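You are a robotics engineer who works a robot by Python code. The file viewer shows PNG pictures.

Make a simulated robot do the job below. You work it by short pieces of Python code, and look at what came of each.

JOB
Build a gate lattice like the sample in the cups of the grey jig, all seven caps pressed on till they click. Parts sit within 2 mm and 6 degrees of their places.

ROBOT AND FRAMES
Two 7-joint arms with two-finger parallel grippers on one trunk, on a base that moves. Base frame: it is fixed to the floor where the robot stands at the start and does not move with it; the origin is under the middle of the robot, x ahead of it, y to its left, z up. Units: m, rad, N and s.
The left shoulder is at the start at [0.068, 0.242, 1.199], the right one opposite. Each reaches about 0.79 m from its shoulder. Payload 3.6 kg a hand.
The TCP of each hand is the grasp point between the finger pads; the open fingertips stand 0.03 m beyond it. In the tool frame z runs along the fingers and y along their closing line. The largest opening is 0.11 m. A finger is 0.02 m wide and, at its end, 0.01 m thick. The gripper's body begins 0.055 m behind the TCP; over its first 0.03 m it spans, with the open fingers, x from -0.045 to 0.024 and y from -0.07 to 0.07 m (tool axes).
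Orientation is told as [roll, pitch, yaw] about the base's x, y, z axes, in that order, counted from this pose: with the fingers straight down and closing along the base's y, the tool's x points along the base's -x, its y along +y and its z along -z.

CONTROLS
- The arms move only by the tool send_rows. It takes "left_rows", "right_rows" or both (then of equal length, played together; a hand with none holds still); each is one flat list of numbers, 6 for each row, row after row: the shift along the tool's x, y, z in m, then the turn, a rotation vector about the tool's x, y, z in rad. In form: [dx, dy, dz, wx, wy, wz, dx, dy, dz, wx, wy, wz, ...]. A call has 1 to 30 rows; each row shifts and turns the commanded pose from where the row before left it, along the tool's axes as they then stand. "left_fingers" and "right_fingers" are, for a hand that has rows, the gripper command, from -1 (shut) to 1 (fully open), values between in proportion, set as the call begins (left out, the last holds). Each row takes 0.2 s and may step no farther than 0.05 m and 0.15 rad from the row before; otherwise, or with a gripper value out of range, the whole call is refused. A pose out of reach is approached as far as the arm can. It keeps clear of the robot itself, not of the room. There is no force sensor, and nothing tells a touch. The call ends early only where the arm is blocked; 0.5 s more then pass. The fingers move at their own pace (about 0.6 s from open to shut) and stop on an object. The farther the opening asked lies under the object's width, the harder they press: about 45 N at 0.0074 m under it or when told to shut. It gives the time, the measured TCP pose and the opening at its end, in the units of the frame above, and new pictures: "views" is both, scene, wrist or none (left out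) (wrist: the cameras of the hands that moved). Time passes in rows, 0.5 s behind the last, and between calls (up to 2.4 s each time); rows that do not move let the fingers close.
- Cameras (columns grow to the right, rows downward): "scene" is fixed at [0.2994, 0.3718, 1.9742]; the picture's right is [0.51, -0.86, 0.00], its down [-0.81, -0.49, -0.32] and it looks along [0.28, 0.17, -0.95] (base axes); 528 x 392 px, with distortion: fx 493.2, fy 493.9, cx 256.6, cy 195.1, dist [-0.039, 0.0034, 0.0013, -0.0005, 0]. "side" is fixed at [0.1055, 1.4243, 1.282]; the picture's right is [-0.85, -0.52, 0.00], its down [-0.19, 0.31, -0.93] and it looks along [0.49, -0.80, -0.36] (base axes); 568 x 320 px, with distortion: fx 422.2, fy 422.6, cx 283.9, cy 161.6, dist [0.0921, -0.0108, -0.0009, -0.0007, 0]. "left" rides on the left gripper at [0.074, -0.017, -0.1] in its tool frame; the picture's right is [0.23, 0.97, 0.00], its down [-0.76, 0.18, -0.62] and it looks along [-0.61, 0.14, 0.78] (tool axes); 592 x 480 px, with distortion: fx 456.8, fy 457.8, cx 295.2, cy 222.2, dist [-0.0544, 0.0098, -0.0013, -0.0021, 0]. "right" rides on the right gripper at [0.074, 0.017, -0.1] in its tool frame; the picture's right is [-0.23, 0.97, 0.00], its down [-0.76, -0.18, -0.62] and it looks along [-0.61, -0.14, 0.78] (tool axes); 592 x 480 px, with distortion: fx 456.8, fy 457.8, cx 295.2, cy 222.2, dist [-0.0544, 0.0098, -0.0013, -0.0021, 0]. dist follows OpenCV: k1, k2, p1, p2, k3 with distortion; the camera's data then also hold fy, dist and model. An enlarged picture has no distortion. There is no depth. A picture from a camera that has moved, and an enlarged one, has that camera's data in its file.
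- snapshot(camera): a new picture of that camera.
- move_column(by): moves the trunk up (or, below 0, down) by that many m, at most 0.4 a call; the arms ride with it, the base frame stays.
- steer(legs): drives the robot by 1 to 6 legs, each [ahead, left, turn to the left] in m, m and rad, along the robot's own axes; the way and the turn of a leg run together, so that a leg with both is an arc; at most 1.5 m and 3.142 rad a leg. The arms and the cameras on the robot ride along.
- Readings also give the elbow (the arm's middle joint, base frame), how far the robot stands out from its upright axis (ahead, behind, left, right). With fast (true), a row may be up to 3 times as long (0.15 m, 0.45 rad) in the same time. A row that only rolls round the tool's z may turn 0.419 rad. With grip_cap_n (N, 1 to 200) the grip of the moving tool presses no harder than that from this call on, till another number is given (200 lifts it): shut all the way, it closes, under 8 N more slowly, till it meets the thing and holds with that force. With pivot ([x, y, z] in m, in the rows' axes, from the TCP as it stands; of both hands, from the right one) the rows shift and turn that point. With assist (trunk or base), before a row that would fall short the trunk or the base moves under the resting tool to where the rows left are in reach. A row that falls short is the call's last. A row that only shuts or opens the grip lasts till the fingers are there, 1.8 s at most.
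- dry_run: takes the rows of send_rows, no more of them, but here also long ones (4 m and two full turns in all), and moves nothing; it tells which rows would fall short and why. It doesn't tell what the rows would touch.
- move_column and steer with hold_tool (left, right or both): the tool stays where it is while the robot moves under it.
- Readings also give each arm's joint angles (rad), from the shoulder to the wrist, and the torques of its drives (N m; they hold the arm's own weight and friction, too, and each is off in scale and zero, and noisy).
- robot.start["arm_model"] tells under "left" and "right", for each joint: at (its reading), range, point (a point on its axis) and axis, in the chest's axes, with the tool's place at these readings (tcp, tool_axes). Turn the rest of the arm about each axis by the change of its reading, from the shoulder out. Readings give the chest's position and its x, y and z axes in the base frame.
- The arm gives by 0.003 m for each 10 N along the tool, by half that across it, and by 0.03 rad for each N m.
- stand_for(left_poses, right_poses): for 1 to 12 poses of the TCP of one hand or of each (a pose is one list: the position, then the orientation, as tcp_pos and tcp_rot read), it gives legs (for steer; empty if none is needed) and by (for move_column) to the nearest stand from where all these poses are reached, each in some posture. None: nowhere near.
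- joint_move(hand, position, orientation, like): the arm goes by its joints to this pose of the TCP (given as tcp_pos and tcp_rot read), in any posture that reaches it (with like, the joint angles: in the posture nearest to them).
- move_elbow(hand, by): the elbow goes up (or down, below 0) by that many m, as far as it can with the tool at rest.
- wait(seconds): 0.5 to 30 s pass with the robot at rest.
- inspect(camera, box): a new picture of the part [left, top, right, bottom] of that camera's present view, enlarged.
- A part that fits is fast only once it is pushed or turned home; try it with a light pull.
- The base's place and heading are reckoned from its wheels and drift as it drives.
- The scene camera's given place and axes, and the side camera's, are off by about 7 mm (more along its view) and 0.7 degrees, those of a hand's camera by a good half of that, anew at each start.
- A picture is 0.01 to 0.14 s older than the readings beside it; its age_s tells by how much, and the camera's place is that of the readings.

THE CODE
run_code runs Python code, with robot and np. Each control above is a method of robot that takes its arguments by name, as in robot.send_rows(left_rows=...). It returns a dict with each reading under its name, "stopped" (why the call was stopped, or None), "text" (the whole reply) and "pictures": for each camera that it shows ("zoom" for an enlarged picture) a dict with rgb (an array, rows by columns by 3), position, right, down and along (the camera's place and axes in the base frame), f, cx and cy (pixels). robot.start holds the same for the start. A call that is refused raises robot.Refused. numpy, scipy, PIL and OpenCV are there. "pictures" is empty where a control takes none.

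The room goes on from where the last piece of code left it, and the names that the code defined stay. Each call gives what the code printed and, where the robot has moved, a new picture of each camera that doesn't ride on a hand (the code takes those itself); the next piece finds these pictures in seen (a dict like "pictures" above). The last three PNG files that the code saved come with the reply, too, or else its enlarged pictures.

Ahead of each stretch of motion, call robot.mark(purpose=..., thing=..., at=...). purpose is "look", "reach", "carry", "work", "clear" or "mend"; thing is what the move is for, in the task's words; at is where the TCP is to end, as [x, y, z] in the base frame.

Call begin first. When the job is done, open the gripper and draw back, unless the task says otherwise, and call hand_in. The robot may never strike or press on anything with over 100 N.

Request:
begin()

```text
The code runs in /workdir/runs/start0.
t: 0.0
left_tcp_pos: [0.3147, 0.42, 1.1954]
left_tcp_rot: [0.001, -0.002, 0.001]
left_opening: 0.1098
left_joint angles: [0.442, 2.367, -0.187, 2.072, 2.834, -1.667, 0.73]
left_joint torques: [3.32, 9.45, 3.97, -5.4, -0.03, 0.06, -0.01]
left_elbow: [0.0311, 0.464, 1.4149]
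right_tcp_pos: [0.4044, 0.0784, 1.1993]
right_tcp_rot: [0.0, 0.002, -0.001]
right_opening: 0.11
right_joint angles: [2.255, -0.038, -1.611, 1.372, -1.674, 1.983, -2.381]
right_joint torques: [12.99, 4.9, 7.03, -1.81, 0.0, -0.11, -0.03]
right_elbow: [0.3314, -0.201, 1.3621]
trunk travel left (down, up): [-0.314, 0.449]
robot x, y, heading: [-0.0057, 0.0006, 0.002]
stands out: [0.463, 0.278, 0.537, 0.297]
chest position: [0.0498, -0.0006, 1.2012]
chest axes: [[0.9908, 0.0, -0.1353], [0.0, 1.0, -0.0002], [0.1353, 0.0002, 0.9908]]
at 0 s; pictures: scene, side
```

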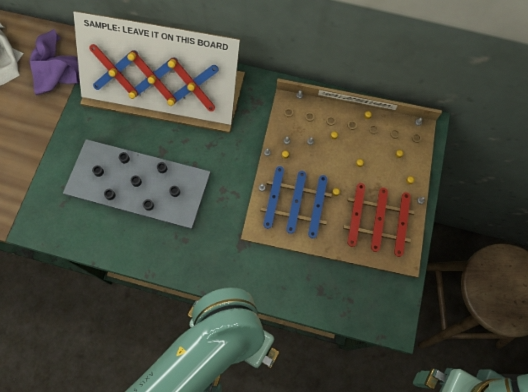

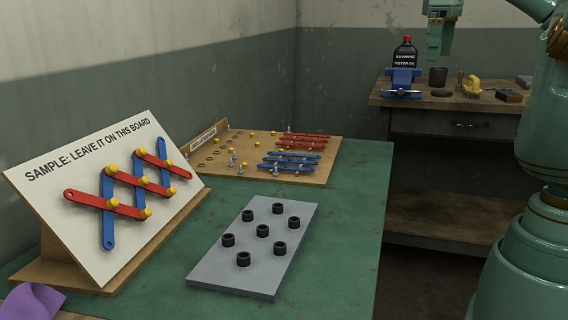

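```python
from PIL import Image
import cv2, json
print(robot.start.keys())
print(robot.start['arm_model'])
for k,v in robot.start['pictures'].items():
    print(k,{a:b for a,b in v.items() if a!='rgb'})
def zoom(cam,box,name=None):
    r=robot.inspect(camera=cam,box=box)
    p=r['pictures']['zoom']
    if name: Image.fromarray(p['rgb']).save(name)
    return p
z1=zoom('scene',[60,0,260,140],'z1.png')
z2=zoom('scene',[240,70,450,280],'z2.png')
z3=zoom('scene',[55,125,225,240],'z3.png')
print({a:b for a,b in z1.items() if a!='rgb'}, z1['rgb'].shape)
```

```text
dict_keys(['stopped', 'text', 't', 'left_tcp_pos', 'left_tcp_rot', 'left_opening', 'left_joint angles', 'left_joint torques', 'left_elbow', 'right_tcp_pos', 'right_tcp_rot', 'right_opening', 'right_joint angles', 'right_joint torques', 'right_elbow', 'trunk travel left (down, up)', 'robot x, y, heading', 'stands out', 'chest position', 'chest axes', 'pictures', 'arm_model'])
{'left': {'at': [0.44087, 2.36579, -0.18675, 2.07223, 2.83459, -1.66679, 0.7292], 'range': [[-1.15192, 2.96706], [-0.40143, 2.56563], [-2.56563, 2.56563], [0.03491, 2.51327], [-2.86234, 2.86234], [-2.86234, 2.86234], [-3.00197, 3.00197]], 'point': [[0.0195, 0.1734, 0.0002], [0.0195, 0.2414, 0.0003], [-0.0091, 0.307, 0.0607], [-0.0481, 0.4637, 0.2105], [0.0471, 0.4632, 0.2271], [0.2379, 0.42, 0.2182], [0.2454, 0.4201, 0.1637]], 'axis': [[0.0, -1.0, -0.0002], [0.9042, -0.0001, 0.4271], [0.3049, -0.7001, -0.6456], [0.126, 0.7016, -0.7013], [-0.9743, 0.2204, 0.0454], [-0.6402, -0.6462, 0.4154], [-0.1371, -0.0014, 0.9906]], 'slides': [False, False, False, False, False, False, False], 'tcp': [0.264, 0.4203, 0.03], 'tool_axes': [[-0.9906, 0.0003, -0.1371], [0.0001, 1.0, 0.0014], [0.1371, 0.0014, -0.9906]]}, 'right': {'at': [2.25479, -0.03857, -1.61024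, 1.37183, -1.6736, 1.98304, -2.38115], 'range': [[-1.15192, 2.96706], [-0.40143, 2.56563], [-2.56563, 2.56563], [0.03491, 2.51327], [-2.86234, 2.86234], [-2.86234, 2.86234], [-3.00197, 3.00197]], 'point': [[0.0195, -0.1739, 0.0002], [0.0195, -0.242, 0.0002], [0.0919, -0.2384, 0.0593], [0.2609, -0.2009, 0.1957], [0.2967, -0.1146, 0.2206], [0.3257, 0.0785, 0.2346], [0.3331, 0.0786, 0.1801]], 'axis': [[0.0, -1.0, -0.0002], [0.6322, 0.0002, -0.7748], [0.7742, 0.0384, 0.6318], [-0.6329, 0.0392, 0.7732], [0.1482, 0.9864, 0.0713], [-0.5242, 0.6274, -0.5758], [0.1347, 0.0004, -0.9909]], 'slides': [False, False, False, False, False, False, False], 'tcp': [0.3513, 0.0786, 0.0463], 'tool_axes': [[-0.9909, -0.0003, -0.1347], [-0.0003, 1.0, 0.0004], [0.1347, 0.0004, -0.9909]]}}
scene {'position': array([0.2994, 0.3718, 1.9742]), 'right': array([ 0.5142, -0.8577,  0.    ]), 'down': array([-0.8112, -0.4863, -0.3246]), 'along': array([ 0.2784,  0.1669, -0.9458]), 'f': 493.2, 'cx': 256.6, 'cy': 195.1, 'fy': 493.9, 'dist': array([-0.039 ,  0.0034,  0.0013, -0.0005,  0.    ]), 'model': 'radial', 'age_s': 0.047}
right {'position': array([0.3303, 0.0958, 1.2997]), 'right': array([ 2.272e-01,  9.738e-01, -6.000e-04]), 'down': array([ 0.7624, -0.1776,  0.6222]), 'along': array([ 0.6059, -0.1419, -0.7829]), 'f': 456.8, 'cx': 295.2, 'cy': 222.2, 'fy': 457.8, 'dist': array([-0.0544,  0.0098, -0.0013, -0.0021,  0.    ]), 'model': 'radial', 'age_s': 0.041}
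left {'position': array([0.241 , 0.4028, 1.2965]), 'right': array([-0.2272,  0.9738,  0.002 ]), 'down': array([0.7616, 0.1764, 0.6235]), 'along': array([ 0.6069,  0.1431, -0.7818]), 'f': 456.8, 'cx': 295.2, 'cy': 222.2, 'fy': 457.8, 'dist': array([-0.0544,  0.0098, -0.0013, -0.0021,  0.    ]), 'model': 'radial', 'age_s': 0.039}
side {'position': array([0.1055, 1.4243, 1.282 ]), 'right': array([-0.8541, -0.52  ,  0.    ]), 'down': array([-0.1869,  0.3069, -0.9332]), 'along': array([ 0.4853, -0.7971, -0.3594]), 'f': 422.2, 'cx': 283.9, 'cy': 161.6, 'fy': 422.6, 'dist': array([ 0.0921, -0.0108, -0.0009, -0.0007,  0.    ]), 'model': 'radial', 'age_s': 0.047}
{'position': array([0.2994, 0.3718, 1.9742]), 'right': array([ 0.5142, -0.8577,  0.    ]), 'down': array([-0.8112, -0.4863, -0.3246]), 'along': array([ 0.2784,  0.1669, -0.9458]), 'f': 1285.5, 'cx': 518.9, 'cy': 525.6, 'age_s': 0.047} (393, 528, 3)
at 0 s; pictures: z1.png, z2.png, z3.png
```

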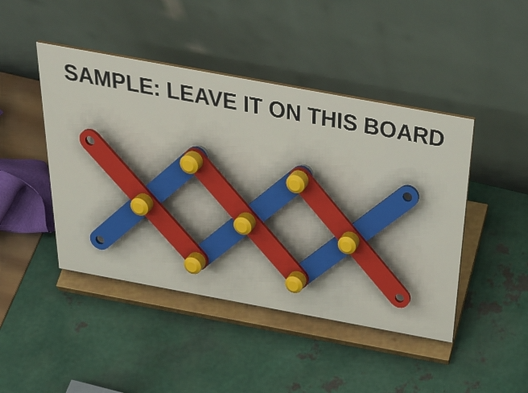

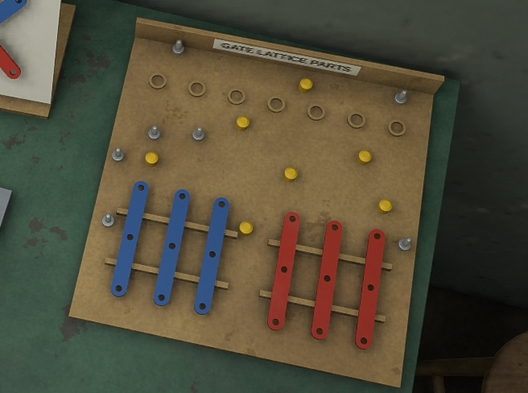

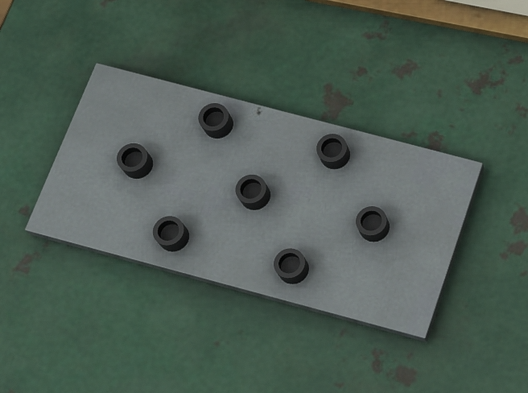

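```python
z1=zoom('side',[170,110,350,200],'z1.png')
z2=zoom('side',[50,130,210,260],'z2.png')
z3=zoom('side',[200,190,320,280],'z3.png')
```

```text
at 0 s; pictures: z1.png, z2.png, z3.png
```

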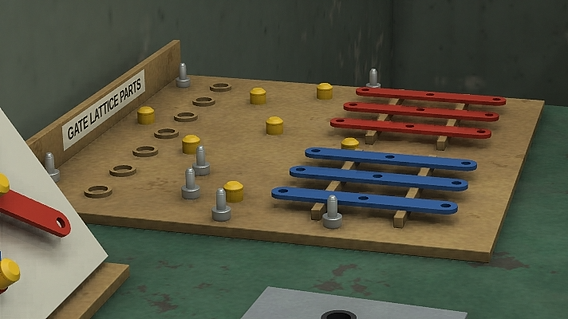

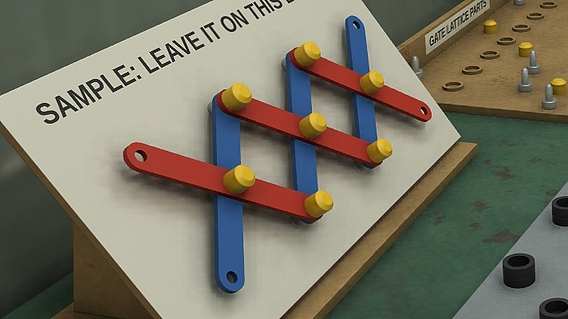

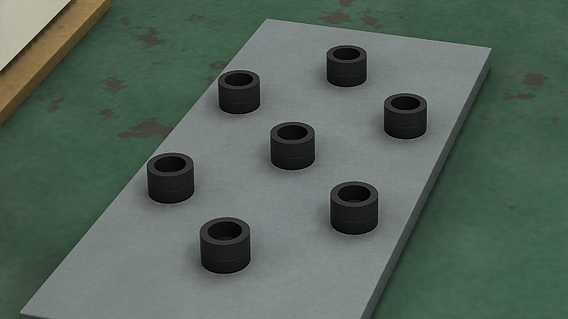

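```python
z1=zoom('scene',[250,85,350,175],'z1.png')
z2=zoom('side',[195,140,280,185],'z2.png')
a=robot.snapshot(camera='left')['pictures']['left'];b=robot.snapshot(camera='right')['pictures']['right']
Image.fromarray(np.hstack([a['rgb'],b['rgb']])).save('z3.png')
```

```text
at 0 s; pictures: z1.png, z2.png, z3.png
```

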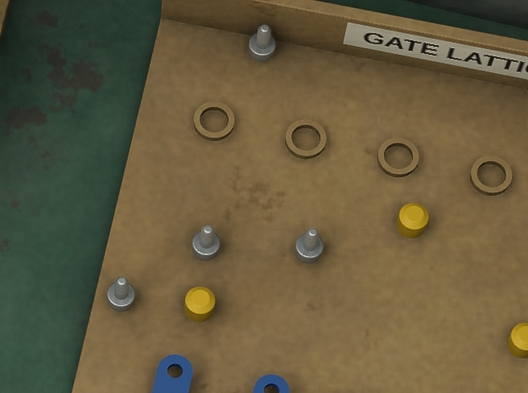

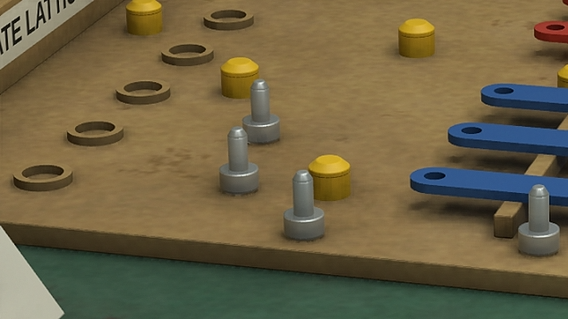

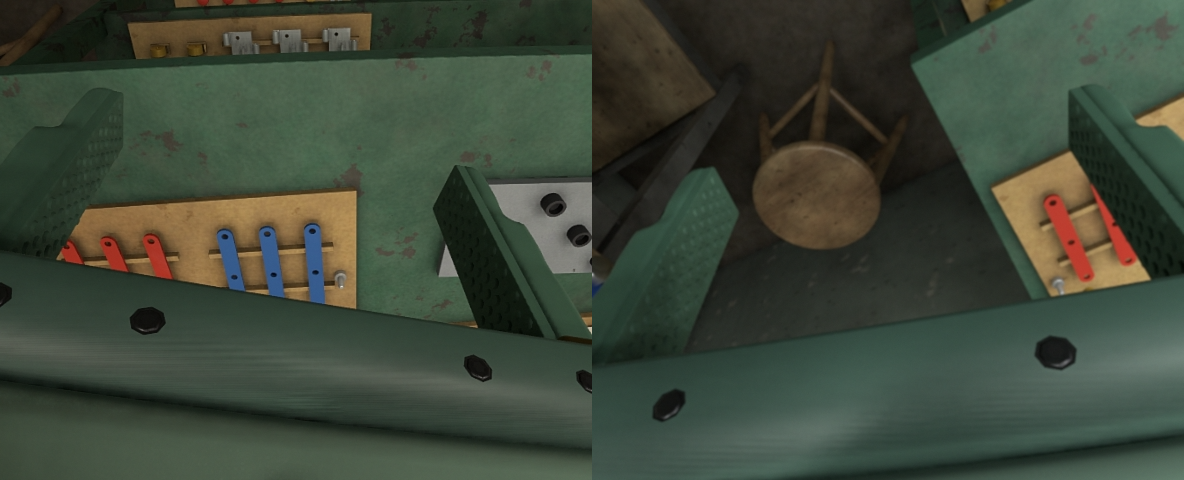

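```python
z1=zoom('side',[80,165,170,235],'z1.png')
z2=zoom('scene',[90,35,180,105],'z2.png')
z3=zoom('side',[215,215,305,270],'z3.png')
```

```text
at 0 s; pictures: z1.png, z2.png, z3.png
```

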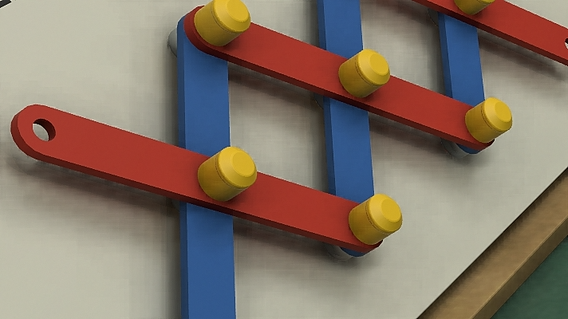

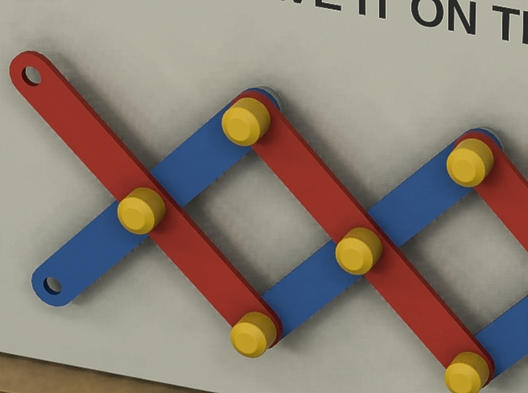

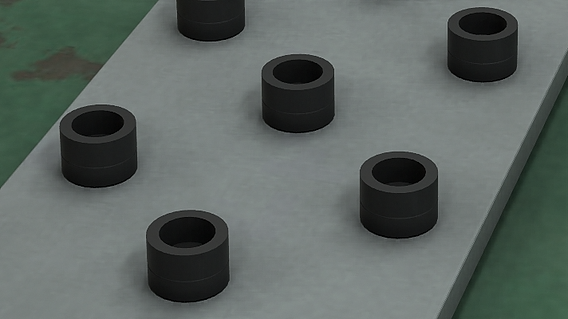

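```python
from scipy.spatial.transform import Rotation as Rot
from scipy.optimize import least_squares
def camR(p): return np.array([p['right'],p['down'],p['along']]).T
def ray(p,uv):
    u,v=uv
    if 'dist' in p:
        K=np.array([[p['f'],0,p['cx']],[0,p['fy'],p['cy']],[0,0,1]])
        xy=cv2.undistortPoints(np.array([[[u,v]]],float),K,np.array(p['dist']))[0,0]
    else: xy=np.array([(u-p['cx'])/p['f'],(v-p['cy'])/p.get('fy',p['f'])])
    d=camR(p)@np.array([xy[0],xy[1],1.]); return np.array(p['position']),d/np.linalg.norm(d)
def proj(p,X):
    X=np.atleast_2d(X); c=(X-p['position'])@camR(p)
    if 'dist' in p:
        K=np.array([[p['f'],0,p['cx']],[0,p['fy'],p['cy']],[0,0,1]])
        return cv2.projectPoints(c,np.zeros(3),np.zeros(3),K,np.array(p['dist']))[0][:,0]
    return np.c_[c[:,0]/c[:,2]*p['f']+p['cx'],c[:,1]/c[:,2]*p.get('fy',p['f'])+p['cy']]
def tri(rays):
    A=np.zeros((3,3));b=np.zeros(3)
    for o,d in rays:
        M=np.eye(3)-np.outer(d,d);A+=M;b+=M@o
    X=np.linalg.solve(A,b)
    return X,[np.linalg.norm((np.eye(3)-np.outer(d,d))@(X-o)) for o,d in rays]
def onz(p,uv,z):
    o,d=ray(p,uv); return o+d*(z-o[2])/d[2]
np.set_printoptions(precision=4,suppress=True,linewidth=160)
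Sj=zoom('scene',[55,125,225,240]); Dj=zoom('side',[200,190,320,280])
# cups: order A(left), B(up-left), C(down-left), D(center), E(up-right), F(down-right), G(right)
sc=[(133,157.5),(215,117.5),(170,230),(251.5,188.5),(333,148),(290.5,262),(372,220)]
sd=[(224.5,229),(170,163.5),(353.5,193),(292,132),(239,79),(405,102),(346,53)]
for a,b in zip(sc,sd): print(tri([ray(Sj,a),ray(Dj,b)]))
St=zoom('scene',[240,70,450,280]); Dt=zoom('side',[170,110,350,200])
print('blue holes')
for a,b in zip([(141,187),(130,237),(118.5,288),(222,203),(212,254),(202.5,306)],[(283,191),(364,198),(447,204.5),(314,151),(390,156),(467,162)]): print(tri([ray(St,a),ray(Dt,b)]))
print('tray corners')
for a,b in zip([(69.5,316),(400,386)],[(490,255),(545,100)]): print(tri([ray(St,a),ray(Dt,b)]))
print('jig corners')
for a,b in zip([(482,163),(426,338)],[(266,19),(492,48)]): print(tri([ray(Sj,a),ray(Dj,b)]))
```

```text
(array([0.4841, 0.9305, 0.8728]), [np.float64(0.002886317588610253), np.float64(0.0028863175886100763)])
(array([0.5447, 0.8959, 0.8722]), [np.float64(0.0028432395037430156), np.float64(0.0028432395037428938)])
(array([0.45  , 0.8697, 0.8718]), [np.float64(0.002006906793818446), np.float64(0.002006906793818649)])
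(array([0.51  , 0.8358, 0.8721]), [np.float64(0.002061520461462454), np.float64(0.0020615204614622133)])
(array([0.5704, 0.801 , 0.8717]), [np.float64(0.0019900719877757904), np.float64(0.0019900719877757843)])
(array([0.4757, 0.775 , 0.8719]), [np.float64(0.0013124866120207595), np.float64(0.001312486612020718)])
(array([0.536 , 0.7409, 0.8718]), [np.float64(0.0014266381086556375), np.float64(0.0014266381086555531)])
blue holes
(array([0.7111, 0.5531, 0.8643]), [np.float64(5.814014612738179e-05), np.float64(5.8140146127082144e-05)])
(array([0.6443, 0.5306, 0.8642]), [np.float64(2.134114001344943e-05), np.float64(2.1341140013707667e-05)])
(array([0.5778, 0.5086, 0.8649]), [np.float64(0.0004476316404593189), np.float64(0.0004476316404592636)])
(array([0.7461, 0.4518, 0.8629]), [np.float64(0.0002401097380394259), np.float64(0.00024010973803952504)])
(array([0.6779, 0.4296, 0.864 ]), [np.float64(0.0002900620456367288), np.float64(0.0002900620456369523)])
(array([0.6115, 0.4069, 0.8639]), [np.float64(0.0008266158345973665), np.float64(0.0008266158345973349)])
tray corners
(array([0.5192, 0.5454, 0.8469]), [np.float64(0.00013739512067956864), np.float64(0.00013739512067960323)])
(array([0.6506, 0.1494, 0.8466]), [np.float64(0.0027370030119342847), np.float64(0.002737003011934102)])
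jig corners
(array([0.6242, 0.6987, 0.8549]), [np.float64(0.0014441483683070547), np.float64(0.0014441483683070898)])
(array([0.4811, 0.6577, 0.854 ]), [np.float64(0.0006670386731228387), np.float64(0.0006670386731226013)])
at 0 s; pictures: 016_zoom.png, 017_zoom.png, 018_zoom.png
```

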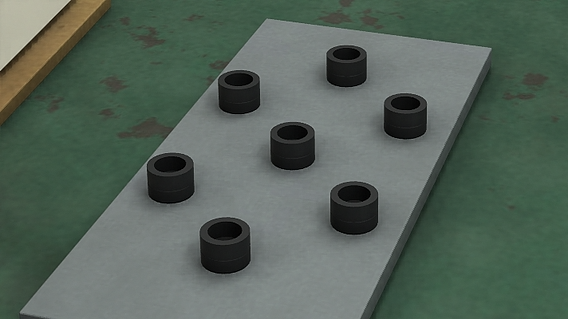

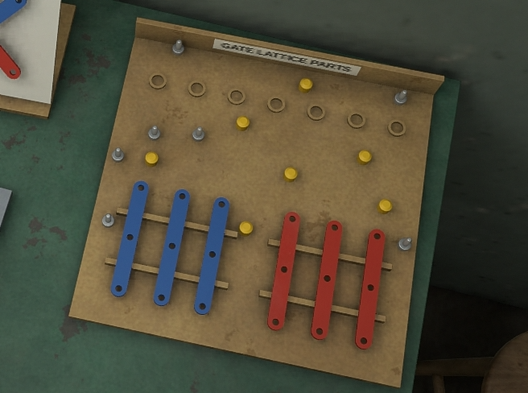

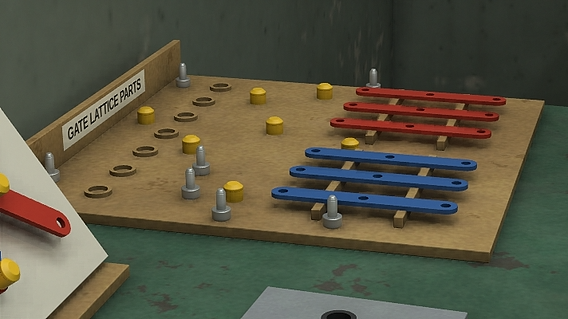

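```python
pins_px=[(178,49),(154,135),(198,136),(117.5,157),(107.5,221),(401,98),(404.5,245)]
caps_px=[(152,158),(243,122),(306,84),(291,173),(365,156),(385,205),(246,228)]
pins0=np.array([onz(St,u,0.855) for u in pins_px]); caps0=np.array([onz(St,u,0.862) for u in caps_px])
print(pins0);print(caps0)
blue_px=[[(141,187),(130,237),(118.5,288)],[(182,195.5),(171.5,245.5),(161,297)],[(222,203),(212,254),(202.5,306)]]
red_px=[[(292.5,218),(284,269.5),(275.5,321.5)],[(335,226.5),(327,278.5),(319.5,331)],[(377,235.5),(370.5,287.5),(364,340)]]
blue0=np.array([[onz(St,u,0.864) for u in b] for b in blue_px]);red0=np.array([[onz(St,u,0.864) for u in b] for b in red_px])
print(blue0,red0)
print('tray',[onz(St,u,0.847) for u in [(69.5,316),(400,386),(136,37),(438,93)]])
S0=robot.start['pictures']['scene']
print('table',[onz(S0,u,0.84) for u in [(8,242),(413,352),(450,110),(245,66)]])
print('sample base',[onz(S0,u,0.85) for u in [(81,104),(231,130),(243,72)]])
cups0=np.array([tri([ray(Sj,a),ray(Dj,b)])[0] for a,b in zip(sc,sd)])
print(cups0)
```

```text
[[0.9194 0.6138 0.855 ]
 [0.7885 0.5772 0.855 ]
 [0.8176 0.5259 0.855 ]
 [0.7356 0.6029 0.855 ]
 [0.651  0.5681 0.855 ]
 [1.0094 0.3163 0.855 ]
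 [0.8193 0.2235 0.855 ]]
[[0.7551 0.5616 0.862 ]
 [0.8634 0.4832 0.862 ]
 [0.9579 0.4365 0.862 ]
 [0.8304 0.3943 0.862 ]
 [0.9025 0.3214 0.862 ]
 [0.853  0.2692 0.862 ]
 [0.7322 0.4091 0.862 ]]
[[[0.7112 0.5531 0.864 ]
  [0.6443 0.5307 0.864 ]
  [0.5784 0.5089 0.864 ]]

 [[0.7283 0.5014 0.864 ]
  [0.6616 0.4795 0.864 ]
  [0.5957 0.4573 0.864 ]]

 [[0.7459 0.4518 0.864 ]
  [0.6782 0.4297 0.864 ]
  [0.6123 0.4072 0.864 ]]] [[[0.7744 0.364  0.864 ]
  [0.707  0.3417 0.864 ]
  [0.6415 0.3199 0.864 ]]

 [[0.7921 0.3119 0.864 ]
  [0.7243 0.2898 0.864 ]
  [0.6588 0.2677 0.864 ]]

 [[0.8087 0.2603 0.864 ]
  [0.7418 0.2377 0.864 ]
  [0.6768 0.2156 0.864 ]]]
tray [array([0.5193, 0.5455, 0.847 ]), array([0.6532, 0.1502, 0.847 ]), array([0.9102, 0.6756, 0.847 ]), array([1.0476, 0.2755, 0.847 ])]
table [array([0.229 , 1.0183, 0.84  ]), array([0.4975, 0.088 , 0.84  ]), array([1.0937, 0.26  , 0.84  ]), array([0.9308, 0.7865, 0.84  ])]
sample base [array([0.6104, 1.0886, 0.85  ]), array([0.746, 0.715, 0.85 ]), array([0.9067, 0.7778, 0.85  ])]
[[0.4841 0.9305 0.8728]
 [0.5447 0.8959 0.8722]
 [0.45   0.8697 0.8718]
 [0.51   0.8358 0.8721]
 [0.5704 0.801  0.8717]
 [0.4757 0.775  0.8719]
 [0.536  0.7409 0.8718]]
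at 0 s; pictures: none, as the robot has not moved
```

```python
def sf(**k):
    try:
        r=robot.stand_for(**k); return r['text'] if isinstance(r,dict) else r
    except Exception as e: return 'ERR '+str(e)
def pose(p,yaw,pitch=0,z=None): return [float(p[0]),float(p[1]),float(z if z else p[2]),0.,float(pitch),float(yaw)]
yw=np.radians(16)
for pitch in [0,-0.35,-0.6]:
    print('pitch',pitch)
    print(' far pin L',sf(left_poses=[pose(pins0[0],yw,pitch,0.89)]))
    print(' far pins L',sf(left_poses=[pose(pins0[i],yw,pitch,0.89) for i in (0,5)]))
    print(' all L',sf(left_poses=[pose(pins0[i],yw,pitch,0.89) for i in (0,5,6)]+[pose(cups0[i],yw+0.6,pitch,0.92) for i in (0,1,6)]))
    print(' all R',sf(right_poses=[pose(pins0[i],yw,pitch,0.89) for i in (0,5,6)]+[pose(cups0[i],yw+0.6,pitch,0.92) for i in (0,1,6)]))
```

```text
pitch 0
 far pin L legs: [[0.15, 0.3, 0.0], [0.0, 0.0, -0.524]]
by: -0.2
 far pins L legs: None
by: None
 all L legs: None
by: None
 all R legs: None
by: None
pitch -0.35
 far pin L legs: [[0.15, 0.3, 0.0], [0.0, 0.0, -0.524]]
by: -0.2
 far pins L legs: [[0.225, 0.15, 0.0], [0.0, 0.0, -0.524]]
by: -0.1
 all L legs: [[0.15, 0.3, 0.0], [0.0, 0.0, -0.524]]
by: -0.2
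 all R legs: [[0.15, 0.3, 0.0], [0.0, 0.0, 1.571]]
by: -0.1
pitch -0.6
 far pin L legs: [[0.225, 0.15, 0.0], [0.0, 0.0, -0.262]]
by: -0.1
 far pins L legs: [[0.225, 0.15, 0.0], [0.0, 0.0, -0.524]]
by: -0.1
 all L legs: [[0.15, 0.225, 0.0], [0.0, 0.0, -0.524]]
by: -0.2
 all R legs: [[0.15, 0.375, 0.0], [0.0, 0.0, 1.047]]
by: -0.1
at 0 s; pictures: scene, side
```

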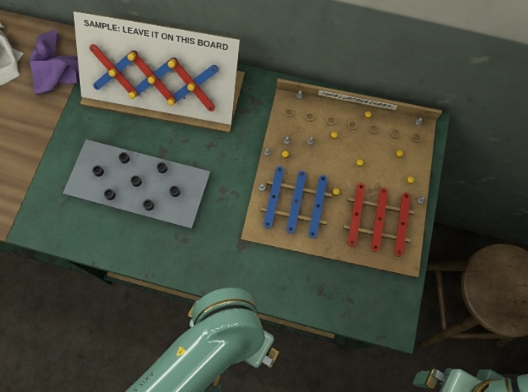

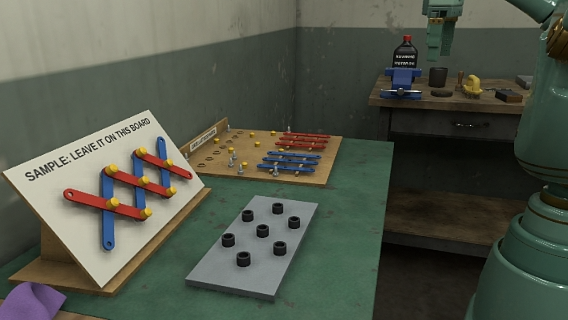

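```python
z1=zoom('side',[284,0,568,320],'z1.png')
z2=zoom('scene',[0,180,528,392],'z2.png')
z3=zoom('left',[0,0,592,200],'z3.png')
```

```text
at 0 s; pictures: z1.png, z2.png, z3.png
```

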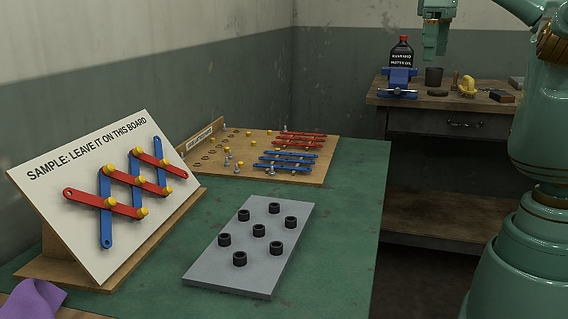

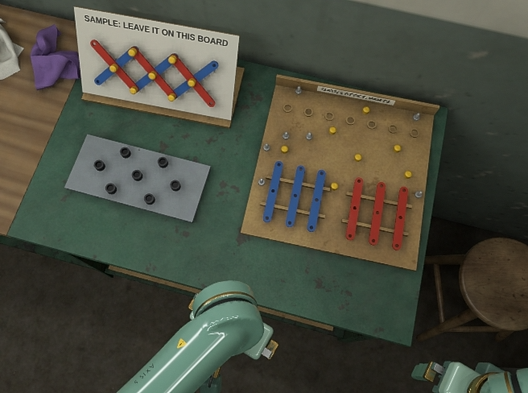

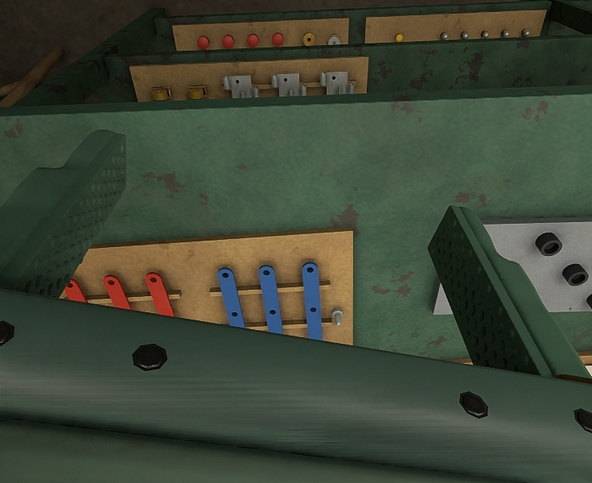

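```python
U=np.array([0.961,0.277]);W=np.array([-0.277,0.961])
def uw(p): return np.array([np.dot(p[:2],U),np.dot(p[:2],W)])
def xy(u,w): return u*U+w*W
print([uw(p) for p in pins0]);print([uw(p) for p in caps0])
res=[]
for u in [0.95,1.0,1.05,1.1,1.15]:
  for w in [0.0,0.15,0.3,0.45,0.6]:
    p=xy(u,w)
    r=robot.stand_for(left_poses=[pose(np.r_[p,0.89],yw,0)])
    if r['legs']:
        L=np.array(r['legs']); pos=L[0][:2]+[-0.0057,0.0006]; h=L[:,2].sum()
        print(u,w,'stand',pos,'gap %.3f'%(0.502-uw(pos)[0]),'w %.3f'%uw(pos)[1],'head',round(np.degrees(h)),'by',r['by'])
    else: print(u,w,r['legs'],r['by'])
```

```text
[array([1.0536, 0.3352]), array([0.9176, 0.3363]), array([0.9313, 0.2789]), array([0.8739, 0.3756]), array([0.783 , 0.3656]), array([1.0577, 0.0244]), array([ 0.8493, -0.0122])]
[array([0.8812, 0.3306]), array([0.9635, 0.2252]), array([1.0414, 0.1541]), array([0.9072, 0.1489]), array([0.9563, 0.0589]), array([0.8943, 0.0224]), array([0.817 , 0.1903])]
0.95 0.0 stand [ 0.2943 -0.0744] gap 0.240 w -0.153 head -15 by -0.1
0.95 0.15 stand [0.2193 0.1506] gap 0.250 w 0.084 head -15 by -0.1
0.95 0.3 stand [0.2193 0.1506] gap 0.250 w 0.084 head -15 by -0.1
0.95 0.45 stand [0.1443 0.3006] gap 0.280 w 0.249 head -15 by -0.2
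0.95 0.6 stand [0.1443 0.3756] gap 0.259 w 0.321 head -30 by -0.1
1.0 0.0 stand [ 0.3693 -0.1494] gap 0.188 w -0.246 head 0 by -0.3
1.0 0.15 stand [0.2193 0.1506] gap 0.250 w 0.084 head -30 by -0.1
1.0 0.3 stand [0.2193 0.1506] gap 0.250 w 0.084 head -30 by -0.1
1.0 0.45 stand [0.1443 0.3756] gap 0.259 w 0.321 head -30 by -0.1
1.0 0.6 stand [0.0693 0.6006] gap 0.269 w 0.558 head -30 by -0.2
1.05 0.0 stand [ 0.3693 -0.1494] gap 0.188 w -0.246 head 0 by -0.3
1.05 0.15 stand [0.2193 0.1506] gap 0.250 w 0.084 head -30 by -0.1
1.05 0.3 stand [0.2193 0.1506] gap 0.250 w 0.084 head -30 by -0.1
1.05 0.45 stand [0.1443 0.3756] gap 0.259 w 0.321 head -30 by -0.1
1.05 0.6 stand [0.0693 0.6006] gap 0.269 w 0.558 head -30 by -0.2
1.1 0.0 stand [ 0.3693 -0.1494] gap 0.188 w -0.246 head 0 by -0.3
1.1 0.15 None None
1.1 0.3 None None
1.1 0.45 None None
1.1 0.6 None None
1.15 0.0 None None
1.15 0.15 None None
1.15 0.3 None None
1.15 0.45 None None
1.15 0.6 None None
at 0 s; pictures: scene, side
```

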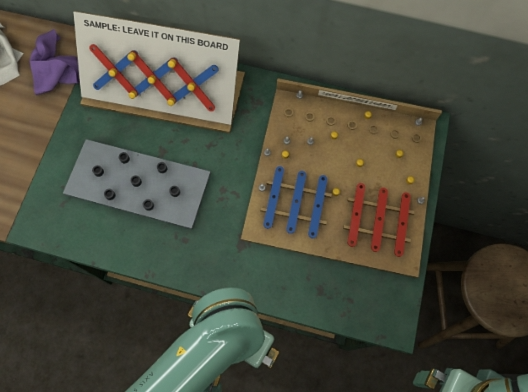

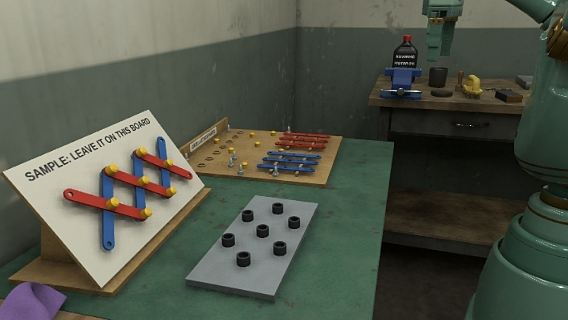

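```python
AM=robot.start['arm_model']
def fk(q,side='left',full=False):
    m=AM[side]; R=np.eye(3); t=np.zeros(3); pts=[]
    for i in range(7):
        a=np.array(m['axis'][i]);a=a/np.linalg.norm(a);p=np.array(m['point'][i])
        pts.append(R@p+t)
        Ri=Rot.from_rotvec(a*(q[i]-m['at'][i])).as_matrix()
        t=R@(p-Ri@p)+t; R=R@Ri
    P=R@np.array(m['tcp'])+t; Rt=R@np.array(m['tool_axes']).T
    return (P,Rt,pts) if full else (P,Rt)
R0=np.diag([-1.,1,-1])
def rpy2R(r): return Rot.from_euler('xyz',r).as_matrix()@R0
def R2rpy(R): return Rot.from_matrix(R@R0.T).as_euler('xyz')
Cp=np.array(robot.start['chest position']);CR=np.array(robot.start['chest axes']).T
P,Rt=fk(robot.start['left_joint angles']);print(CR@P+Cp,R2rpy(CR@Rt))
rng=np.array(AM['left']['range'])
def ik(P,R,q0,Cp,CR):
    Pc=CR.T@(P-Cp);Rc=CR.T@R
    def f(q):
        p,r=fk(q); return np.r_[(p-Pc)*10,Rot.from_matrix(Rc.T@r).as_rotvec()*2,0.01*(q-q0)]
    s=least_squares(f,np.clip(q0,rng[:,0]+.06,rng[:,1]-.06),bounds=(rng[:,0]+.05,rng[:,1]-.05),max_nfev=60)
    return s.x,np.linalg.norm(s.fun[:3])/10,np.linalg.norm(s.fun[3:6])/2
def chest(x,y,h,by):
    Rz=Rot.from_euler('z',h).as_matrix()
    return np.array([x,y,0])+Rz@np.array([0.0555,0,1.2012+by]),Rz@CR
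q0=np.array(robot.start['left_joint angles'])
def test(u,w,hdeg,by=-0.1):
    x,y=xy(u,w);cp,cr=chest(x,y,np.radians(hdeg),by)
    sh=cp+cr@np.array(AM['left']['point'][1]);print('stand',x,y,hdeg,'shoulder uw',uw(sh))
    for name,p,yaw,pit in [('pin0',pins0[0],18,-.3),('pin5',pins0[5],18,-.3),('pin6',pins0[6],0,0),('cap2',caps0[2],0,0),('red3',red0[2,1],18,0),('blue1',blue0[0,1],18,0),('cupA',cups0[0],60,0),('cupA',cups0[0],-30,0),('cupA',cups0[0],18,0),('cupA',cups0[0],45,-.3),('cupG',cups0[6],-30,0)]:
        P=np.r_[p[:2],0.91];R=rpy2R([0,pit,np.radians(yaw)])
        q,e,er=ik(P,R,q0,cp,cr); wr=P-0.19*R[:,2]
        el=cr@fk(q,full=True)[2][3]+cp
        print('  ',name,yaw,pit,'wrist dist %.3f'%np.linalg.norm(wr-sh),'err %.4f %.3f'%(e,er),q.round(2),'elbow z %.2f'%el[2])
test(0.245,0.15,-30); test(0.245,0.18,-45)
```

```text
[0.3154 0.42   1.1956] [ 0.003  -0.0029  0.001 ]
stand 0.19389499999999998 0.212015 -30 shoulder uw [0.4709 0.2636]
   pin0 18 -0.3 wrist dist 0.531 err 0.0000 0.000 [ 0.72  1.43 -0.43  1.18  1.77 -1.69  1.03] elbow z 1.07
   pin5 18 -0.3 wrist dist 0.583 err 0.0049 0.021 [-1.1   2.52  0.59  0.81  2.43 -1.21  1.18] elbow z 1.16
   pin6 0 0 wrist dist 0.468 err 0.0000 0.000 [-0.78  2.52  0.49  1.56  2.53 -1.19  1.31] elbow z 1.24
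   cap2 0 0 wrist dist 0.581 err 0.0000 0.000 [-1.05  2.32  0.49  0.74  2.81 -1.54  0.63] elbow z 1.16
   red3 18 0 wrist dist 0.391 err 0.0000 0.000 [-0.58  2.52  0.35  1.93  2.41 -1.01  1.76] elbow z 1.28
   blue1 18 0 wrist dist 0.303 err 0.0000 0.000 [ 0.48  2.37 -0.98  2.29  2.2  -0.9   1.09] elbow z 1.30
   cupA 60 0 wrist dist 0.557 err 0.0000 0.000 [ 1.38  2.35 -1.8   0.98  2.5  -1.59  0.59] elbow z 1.16
   cupA -30 0 wrist dist 0.557 err 0.0000 0.000 [ 1.65  2.37 -1.61  0.98  2.24 -1.85 -0.81] elbow z 1.11
   cupA 18 0 wrist dist 0.557 err 0.0000 0.000 [ 1.52  2.37 -1.7   0.98  2.36 -1.72 -0.05] elbow z 1.13
   cupA 45 -0.3 wrist dist 0.511 err 0.0000 0.000 [ 1.21  2.52 -1.91  1.31  2.48 -0.95  0.11] elbow z 1.20
   cupG -30 0 wrist dist 0.390 err 0.0019 0.006 [ 0.5   2.52 -1.7   1.92  2.81 -0.73 -1.06] elbow z 1.32
stand 0.185585 0.240845 -45 shoulder uw [0.4926 0.2313]
   pin0 18 -0.3 wrist dist 0.515 err 0.0000 0.000 [ 0.36  2.04 -1.04  1.29  2.44 -0.9   0.61] elbow z 1.22
   pin5 18 -0.3 wrist dist 0.550 err 0.0000 0.000 [-0.8   2.38 -0.05  1.04  2.72 -0.97  1.04] elbow z 1.21
   pin6 0 0 wrist dist 0.432 err 0.0000 0.000 [-0.47  2.49 -0.07  1.74  2.69 -0.92  1.1 ] elbow z 1.29
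   cap2 0 0 wrist dist 0.554 err 0.0000 0.000 [-0.56  2.06 -0.08  1.    2.79 -1.39  0.6 ] elbow z 1.19
   red3 18 0 wrist dist 0.354 err 0.0000 0.000 [-0.29  2.52 -0.15  2.08  2.48 -0.77  1.6 ] elbow z 1.31
   blue1 18 0 wrist dist 0.291 err 0.0001 0.000 [ 1.35  2.52 -1.51  2.33  2.12 -1.51  1.35] elbow z 1.18
   cupA 60 0 wrist dist 0.577 err 0.0000 0.000 [ 1.36  2.52 -2.16  0.79  2.8  -1.51  0.33] elbow z 1.16
   cupA -30 0 wrist dist 0.577 err 0.0000 0.000 [ 1.36  2.52 -2.16  0.78  2.8  -1.52 -1.24] elbow z 1.16
   cupA 18 0 wrist dist 0.577 err 0.0000 0.000 [ 1.36  2.52 -2.16  0.79  2.8  -1.52 -0.4 ] elbow z 1.16
   cupA 45 -0.3 wrist dist 0.533 err 0.0269 0.140 [ 1.25  2.52 -2.27  0.95  2.81 -1.09 -0.05] elbow z 1.19
   cupG -30 0 wrist dist 0.403 err 0.0248 0.125 [ 0.6   2.52 -2.06  1.84  2.81 -0.7  -1.09] elbow z 1.30
at 0 s; pictures: none, as the robot has not moved
```

```python
import time
def rodr(a,th):
    K=np.array([[0,-a[2],a[1]],[a[2],0,-a[0]],[-a[1],a[0],0]]);return np.eye(3)+np.sin(th)*K+(1-np.cos(th))*K@K
AX=np.array(AM['left']['axis']);AX/=np.linalg.norm(AX,axis=1)[:,None];PT=np.array(AM['left']['point']);AT=np.array(AM['left']['at'])
TCP0=np.array(AM['left']['tcp']);TA0=Rot.from_matrix(np.array(AM['left']['tool_axes']).T).as_matrix()
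def fkj(q):
    R=np.eye(3);t=np.zeros(3);ps=[];ax=[]
    for i in range(7):
        ps.append(R@PT[i]+t);ax.append(R@AX[i]);Ri=rodr(AX[i],q[i]-AT[i]);t=R@(PT[i]-Ri@PT[i])+t;R=R@Ri
    P=R@TCP0+t;ps=np.array(ps);ax=np.array(ax)
    return P,R@TA0,np.vstack([np.cross(ax,P-ps).T,ax.T]),ps
def ik2(P,R,q,cp,cr,it=80):
    Pc=cr.T@(P-cp);Rc=cr.T@R;q=np.array(q,float)
    for k in range(it):
        p,r,J,ps=fkj(q);e=np.r_[Pc-p,Rot.from_matrix(Rc@r.T).as_rotvec()]
        Wt=np.diag([4,4,4,1,1,1.]);J=Wt@J;e=Wt@e
        Ji=J.T@np.linalg.inv(J@J.T+1e-3*np.eye(6))
        lo=q-rng[:,0];hi=rng[:,1]-q
        g=np.exp(-np.clip(lo,-.1,9)/0.25)-np.exp(-np.clip(hi,-.1,9)/0.25);g[3]*=0.1
        el=(cr@ps[3]+cp)[2]
        Je=np.array([cr[2]@np.cross(fa,ps[3]-pp) if i<3 else 0 for i,(fa,pp) in enumerate(zip(np.linalg.inv(Wt)[3:,3:]@J[3:].reshape(3,7) .T.T if False else J[3:].T,ps))])
        g=g+Je*8*np.exp(-(el-1.0)/0.04) if el>0.95 else g+Je*20
        dq=Ji@e+(np.eye(7)-np.linalg.pinv(J)@J)@np.clip(g,-1,1)*(0.25 if k<it-10 else 0)
        q=np.clip(q+dq*min(1,0.4/max(1e-9,abs(dq).max())),rng[:,0],rng[:,1])
    p,r,J,ps=fkj(q)
    err=np.linalg.norm(Pc-p)+0.2*np.linalg.norm(Rot.from_matrix(Rc@r.T).as_rotvec())
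    mg=np.minimum(q-rng[:,0],rng[:,1]-q)
    return q,err,np.delete(mg,3).min(),(cr@ps[3]+cp)
tests=[('blue1',blue0[0,1],18,0),('pin0',pins0[0],18,-.3),('cap2',caps0[2],0,0),('pin5',pins0[5],18,-.3),('pin6',pins0[6],0,0),('red3',red0[2,1],18,0),('blue1',blue0[0,1],18,0),('cupG',cups0[6],-30,0),('cupA',cups0[0],-30,0),('cupA',cups0[0],60,0),('cupA',cups0[0],45,-.3),('cupG',cups0[6],60,0),('cupG',cups0[6],30,-.3)]
def fams(u,w,hdeg,by=-0.1):
    x,y=xy(u,w);cp,cr=chest(x,y,np.radians(hdeg),by);rs=np.random.RandomState(0);F=[]
    for k in range(30):
        q,e,m,el=ik2(np.r_[tests[0][1][:2],0.91],rpy2R([0,0,np.radians(18)]),rs.uniform(rng[:,0],rng[:,1]),cp,cr)
        if e<1e-3 and m>0.03 and el[2]>1.0 and not any(np.abs(q-f).max()<0.6 for f in F):F.append(q)
    for f in F:
        print('family',f.round(2));q=f
        for name,p,yaw,pit in tests:
            q,e,m,el=ik2(np.r_[p[:2],0.91],rpy2R([0,pit,np.radians(yaw)]),q,cp,cr)
            print('   ',name,yaw,pit,'err %.3f margin %.2f elz %.2f'%(e,m,el[2]),q.round(2))
t=time.time();fams(0.245,0.17,-35);print(time.time()-t)
```

```text
family [ 1.15  2.26 -1.31  2.32 -1.84  1.43 -2.54]
    blue1 18 0 err 0.000 margin 0.30 elz 1.20 [ 1.12  2.26 -1.29  2.32 -1.82  1.4  -2.54]
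    pin0 18 -0.3 err 0.000 margin 0.09 elz 1.16 [ 0.13  1.8  -0.39  1.24 -1.71  1.22 -2.91]
    cap2 0 0 err 0.066 margin 0.00 elz 1.15 [-1.01  2.14  0.65  0.84 -1.49  1.59 -3.  ]
    pin5 18 -0.3 err 0.000 margin 0.07 elz 1.16 [-1.08  2.44  0.56  0.81 -1.39  1.23 -2.62]
    pin6 0 0 err 0.000 margin 0.26 elz 1.21 [-0.84  2.31  0.67  1.6  -1.54  1.37 -2.42]
    red3 18 0 err 0.000 margin 0.37 elz 1.21 [-0.7   2.2   0.62  1.96 -1.67  1.34 -1.84]
    blue1 18 0 err 0.000 margin 0.00 elz 1.05 [-1.15  0.92  1.44  2.32 -2.4   2.19 -2.88]
    cupG -30 0 err 0.598 margin 0.00 elz 1.06 [-1.15  0.96  1.61  1.26 -1.88  2.76 -3.  ]
    cupA -30 0 err 0.840 margin 0.00 elz 1.08 [-1.15  1.43  0.99  0.23 -2.09  2.86 -3.  ]
    cupA 60 0 err 0.261 margin 0.00 elz 1.04 [-1.15  0.76  1.54  0.88 -2.16  2.06 -3.  ]
    cupA 45 -0.3 err 0.235 margin 0.00 elz 1.03 [-1.15  0.49  1.58  1.28 -2.04  1.63 -3.  ]
    cupG 60 0 err 0.031 margin 0.00 elz 1.02 [-1.15  0.44  1.63  1.95 -2.5   2.24 -3.  ]
    cupG 30 -0.3 err 0.114 margin 0.00 elz 1.02 [-1.15  0.26  1.59  2.12 -2.22  1.67 -3.  ]
family [ 1.95  0.05  1.68  2.32 -1.21 -1.56 -0.96]
    blue1 18 0 err 0.000 margin 0.46 elz 1.19 [ 2.02  0.06  1.71  2.32 -1.27 -1.48 -0.99]
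    pin0 18 -0.3 err 0.000 margin 0.78 elz 1.15 [ 1.91  0.45  1.78  1.24 -1.25 -1.34 -0.42]
    cap2 0 0 err 0.000 margin 0.71 elz 1.13 [ 1.84  0.31  1.82  0.84 -1.33 -1.73  0.03]
    pin5 18 -0.3 err 0.000 margin 0.48 elz 1.12 [ 1.79  0.08  1.79  0.81 -1.42 -1.37  0.45]
    pin6 0 0 err 0.000 margin 0.07 elz 1.23 [ 2.21 -0.33  2.3   1.6  -1.75 -1.26  0.01]
    red3 18 0 err 0.001 margin 0.00 elz 1.27 [ 2.42 -0.4   2.49  1.96 -1.82 -1.03  0.15]
    blue1 18 0 err 0.000 margin 0.50 elz 1.24 [ 2.21  0.1   1.81  2.32 -1.45 -1.21 -1.04]
    cupG -30 0 err 0.000 margin 0.76 elz 1.17 [ 2.08  0.85  1.47  1.95 -1.27 -1.57 -2.25]
    cupA -30 0 err 0.000 margin 0.92 elz 1.10 [ 2.04  1.52  1.26  1.01 -0.99 -1.89 -1.84]
    cupA 60 0 err 0.000 margin 0.97 elz 1.10 [ 2.    1.52  1.3   1.02 -0.99 -1.89 -0.27]
    cupA 45 -0.3 err 0.000 margin 0.91 elz 1.11 [ 2.06  1.43  1.31  1.33 -0.81 -1.73 -0.87]
    cupG 60 0 err 0.000 margin 0.90 elz 1.17 [ 2.06  0.85  1.47  1.95 -1.26 -1.58 -0.67]
    cupG 30 -0.3 err 0.000 margin 0.87 elz 1.17 [ 2.1   0.87  1.45  2.13 -0.9  -1.65 -1.44]
family [1.91 0.05 1.66 2.32 1.01 1.62 1.23]
    blue1 18 0 err 0.000 margin 0.46 elz 1.19 [2.01 0.06 1.71 2.32 1.02 1.48 1.3 ]
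    pin0 18 -0.3 err 0.000 margin 0.80 elz 1.14 [1.89 0.45 1.76 1.24 1.16 1.36 1.96]
    cap2 0 0 err 0.000 margin 0.71 elz 1.12 [1.81 0.31 1.78 0.84 0.79 1.77 2.08]
    pin5 18 -0.3 err 0.000 margin 0.26 elz 1.09 [1.67 0.07 1.52 0.81 1.17 1.53 2.74]
    pin6 0 0 err 0.000 margin 0.05 elz 1.22 [ 2.18 -0.35  2.27  1.6   0.72  1.29  2.43]
    red3 18 0 err 0.005 margin 0.00 elz 1.27 [ 2.41 -0.4   2.47  1.96  0.78  1.04  2.73]
    blue1 18 0 err 0.000 margin 0.50 elz 1.25 [2.23 0.1  1.81 2.32 1.02 1.19 1.45]
    cupG -30 0 err 0.000 margin 0.82 elz 1.18 [2.15 0.84 1.45 1.95 0.94 1.5  0.01]
    cupA -30 0 err 0.000 margin 0.93 elz 1.10 [2.04 1.52 1.26 1.01 0.94 1.89 0.09]
    cupA 60 0 err 0.000 margin 0.97 elz 1.10 [1.97 1.52 1.33 1.02 0.94 1.9  1.66]
    cupA 45 -0.3 err 0.000 margin 0.91 elz 1.11 [2.06 1.43 1.31 1.33 1.27 1.73 1.21]
    cupG 60 0 err 0.000 margin 0.90 elz 1.17 [2.07 0.85 1.47 1.95 0.95 1.57 1.54]
    cupG 30 -0.3 err 0.000 margin 0.85 elz 1.17 [2.12 0.87 1.44 2.13 1.25 1.63 0.71]
family [-1.08  0.91  1.4   2.32  2.31 -2.27  1.85]
    blue1 18 0 err 0.000 margin 0.07 elz 1.04 [-1.08  0.91  1.4   2.32  2.31 -2.27  1.85]
    pin0 18 -0.3 err 0.000 margin 0.76 elz 1.08 [-0.39  1.48  0.62  1.24  1.8  -1.65  1.05]
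    cap2 0 0 err 0.000 margin 0.13 elz 1.15 [-1.03  2.14  0.69  0.84  2.58 -1.6   0.76]
    pin5 18 -0.3 err 0.000 margin 0.04 elz 1.16 [-1.11  2.41  0.66  0.81  2.36 -1.27  1.24]
    pin6 0 0 err 0.000 margin 0.28 elz 1.20 [-0.87  2.29  0.72  1.6   2.35 -1.4   1.52]
    red3 18 0 err 0.000 margin 0.37 elz 1.21 [-0.71  2.19  0.63  1.96  2.23 -1.36  2.07]
    blue1 18 0 err 0.000 margin 0.07 elz 1.04 [-1.08  0.91  1.4   2.32  2.31 -2.27  1.85]
    cupG -30 0 err 0.003 margin 0.00 elz 1.03 [-1.15  0.44  1.65  1.95  2.27 -2.34  0.17]
    cupA -30 0 err 0.000 margin 0.05 elz 1.03 [-1.1   0.69  1.88  1.01  1.93 -2.35 -0.59]
    cupA 60 0 err 0.000 margin 0.05 elz 1.03 [-1.1   0.69  1.88  1.02  1.93 -2.35  0.98]
    cupA 45 -0.3 err 0.000 margin 0.01 elz 1.03 [-1.14  0.46  1.78  1.33  1.82 -1.85  0.56]
    cupG 60 0 err 0.003 margin 0.00 elz 1.03 [-1.15  0.44  1.65  1.95  2.27 -2.34  1.74]
    cupG 30 -0.3 err 0.001 margin 0.00 elz 1.02 [-1.15  0.26  1.65  2.13  1.92 -1.89  0.94]
family [ 1.37  2.23 -1.41  2.32  2.14 -1.63  1.51]
    blue1 18 0 err 0.000 margin 0.33 elz 1.17 [ 1.3   2.23 -1.37  2.32  2.13 -1.56  1.48]
    pin0 18 -0.3 err 0.000 margin 0.94 elz 1.10 [ 1.25  1.62 -1.18  1.24  1.89 -1.51  1.01]
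    cap2 0 0 err 0.000 margin 0.70 elz 1.09 [ 1.67  1.1  -1.49  0.84  2.16 -1.94  0.98]
    pin5 18 -0.3 err 0.000 margin 0.89 elz 1.10 [ 1.74  0.84 -1.68  0.81  1.88 -1.6   1.39]
    pin6 0 0 err 0.000 margin 0.66 elz 1.12 [ 1.84  1.01 -1.75  1.6   2.21 -1.81  1.76]
    red3 18 0 err 0.000 margin 0.68 elz 1.12 [ 1.91  1.13 -1.81  1.96  2.18 -1.79  2.3 ]
    blue1 18 0 err 0.000 margin 0.34 elz 1.16 [ 1.35  2.23 -1.4   2.32  2.13 -1.61  1.5 ]
    cupG -30 0 err 0.047 margin 0.00 elz 1.27 [ 0.91  2.57 -1.76  1.96  2.41 -0.98 -0.64]
    cupA -30 0 err 0.000 margin 0.08 elz 1.13 [ 1.53  2.48 -1.73  1.01  2.35 -1.71 -0.89]
    cupA 60 0 err 0.000 margin 0.08 elz 1.13 [ 1.53  2.48 -1.73  1.02  2.35 -1.71  0.68]
    cupA 45 -0.3 err 0.025 margin 0.00 elz 1.21 [ 1.19  2.57 -2.    1.34  2.55 -0.9   0.05]
    cupG 60 0 err 0.032 margin 0.00 elz 1.29 [ 0.78  2.57 -1.78  1.96  2.52 -0.86  0.79]
    cupG 30 -0.3 err 0.087 margin 0.00 elz 1.30 [ 0.68  2.57 -1.91  2.15  2.5  -0.3  -0.05]
14.228142261505127
at 0 s; pictures: none, as the robot has not moved
```

```python
def show(r):
    if r['legs']:
        L=np.array(r['legs']); pos=L[0][:2]+[-0.0057,0.0006]; h=L[:,2].sum()
        return 'stand %s gap %.3f w %.3f head %d by %s'%(pos,0.502-uw(pos)[0],uw(pos)[1],round(np.degrees(h)),r['by'])
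    return str(r['legs'])
for u in (1.0,1.04,1.07):
  for w in (0.2,0.3,0.4):
    for rp in ([-0.48,0.0,0.9],[-0.55,0.05,0.9],[-0.6,0.2,0.9]):
        r=robot.stand_for(left_poses=[pose(np.r_[xy(u,w),0.89],yw,0)],right_poses=[pose(rp,-2.5,0)])
        print(u,w,rp,show(r))
```

```text
1.0 0.2 [-0.48, 0.0, 0.9] stand [0.1443 0.3006] gap 0.280 w 0.249 head -60 by -0.1
1.0 0.2 [-0.55, 0.05, 0.9] stand [0.1443 0.3006] gap 0.280 w 0.249 head -60 by -0.1
1.0 0.2 [-0.6, 0.2, 0.9] stand [0.1443 0.3756] gap 0.259 w 0.321 head -90 by -0.1
1.0 0.3 [-0.48, 0.0, 0.9] stand [0.1443 0.3756] gap 0.259 w 0.321 head -60 by -0.1
1.0 0.3 [-0.55, 0.05, 0.9] stand [0.0693 0.3756] gap 0.331 w 0.342 head -60 by -0.1
1.0 0.3 [-0.6, 0.2, 0.9] stand [0.0693 0.4506] gap 0.311 w 0.414 head -60 by -0.1
1.0 0.4 [-0.48, 0.0, 0.9] stand [0.1443 0.3756] gap 0.259 w 0.321 head -60 by -0.1
1.0 0.4 [-0.55, 0.05, 0.9] stand [0.0693 0.4506] gap 0.311 w 0.414 head -60 by -0.1
1.0 0.4 [-0.6, 0.2, 0.9] stand [0.0693 0.5256] gap 0.290 w 0.486 head -60 by -0.1
1.04 0.2 [-0.48, 0.0, 0.9] stand [0.1443 0.3006] gap 0.280 w 0.249 head -60 by -0.1
1.04 0.2 [-0.55, 0.05, 0.9] stand [0.1443 0.3006] gap 0.280 w 0.249 head -60 by -0.1
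1.04 0.2 [-0.6, 0.2, 0.9] None
1.04 0.3 [-0.48, 0.0, 0.9] stand [0.1443 0.3756] gap 0.259 w 0.321 head -60 by -0.1
1.04 0.3 [-0.55, 0.05, 0.9] stand [0.1443 0.3756] gap 0.259 w 0.321 head -60 by -0.1
1.04 0.3 [-0.6, 0.2, 0.9] stand [0.0693 0.5256] gap 0.290 w 0.486 head -60 by -0.2
1.04 0.4 [-0.48, 0.0, 0.9] stand [0.1443 0.3756] gap 0.259 w 0.321 head -60 by -0.1
1.04 0.4 [-0.55, 0.05, 0.9] stand [0.1443 0.3756] gap 0.259 w 0.321 head -60 by -0.1
1.04 0.4 [-0.6, 0.2, 0.9] stand [0.0693 0.5256] gap 0.290 w 0.486 head -60 by -0.1
1.07 0.2 [-0.48, 0.0, 0.9] stand [0.1443 0.3756] gap 0.259 w 0.321 head -60 by -0.1
1.07 0.2 [-0.55, 0.05, 0.9] stand [0.1443 0.3756] gap 0.259 w 0.321 head -60 by -0.1
1.07 0.2 [-0.6, 0.2, 0.9] None
1.07 0.3 [-0.48, 0.0, 0.9] stand [0.1443 0.3756] gap 0.259 w 0.321 head -60 by -0.1
1.07 0.3 [-0.55, 0.05, 0.9] stand [0.1443 0.3756] gap 0.259 w 0.321 head -60 by -0.1
1.07 0.3 [-0.6, 0.2, 0.9] None
1.07 0.4 [-0.48, 0.0, 0.9] stand [0.0693 0.6006] gap 0.269 w 0.558 head -60 by -0.2
1.07 0.4 [-0.55, 0.05, 0.9] None
1.07 0.4 [-0.6, 0.2, 0.9] stand [0.0693 0.6006] gap 0.269 w 0.558 head -60 by -0.2
at 0 s; pictures: scene, side
```

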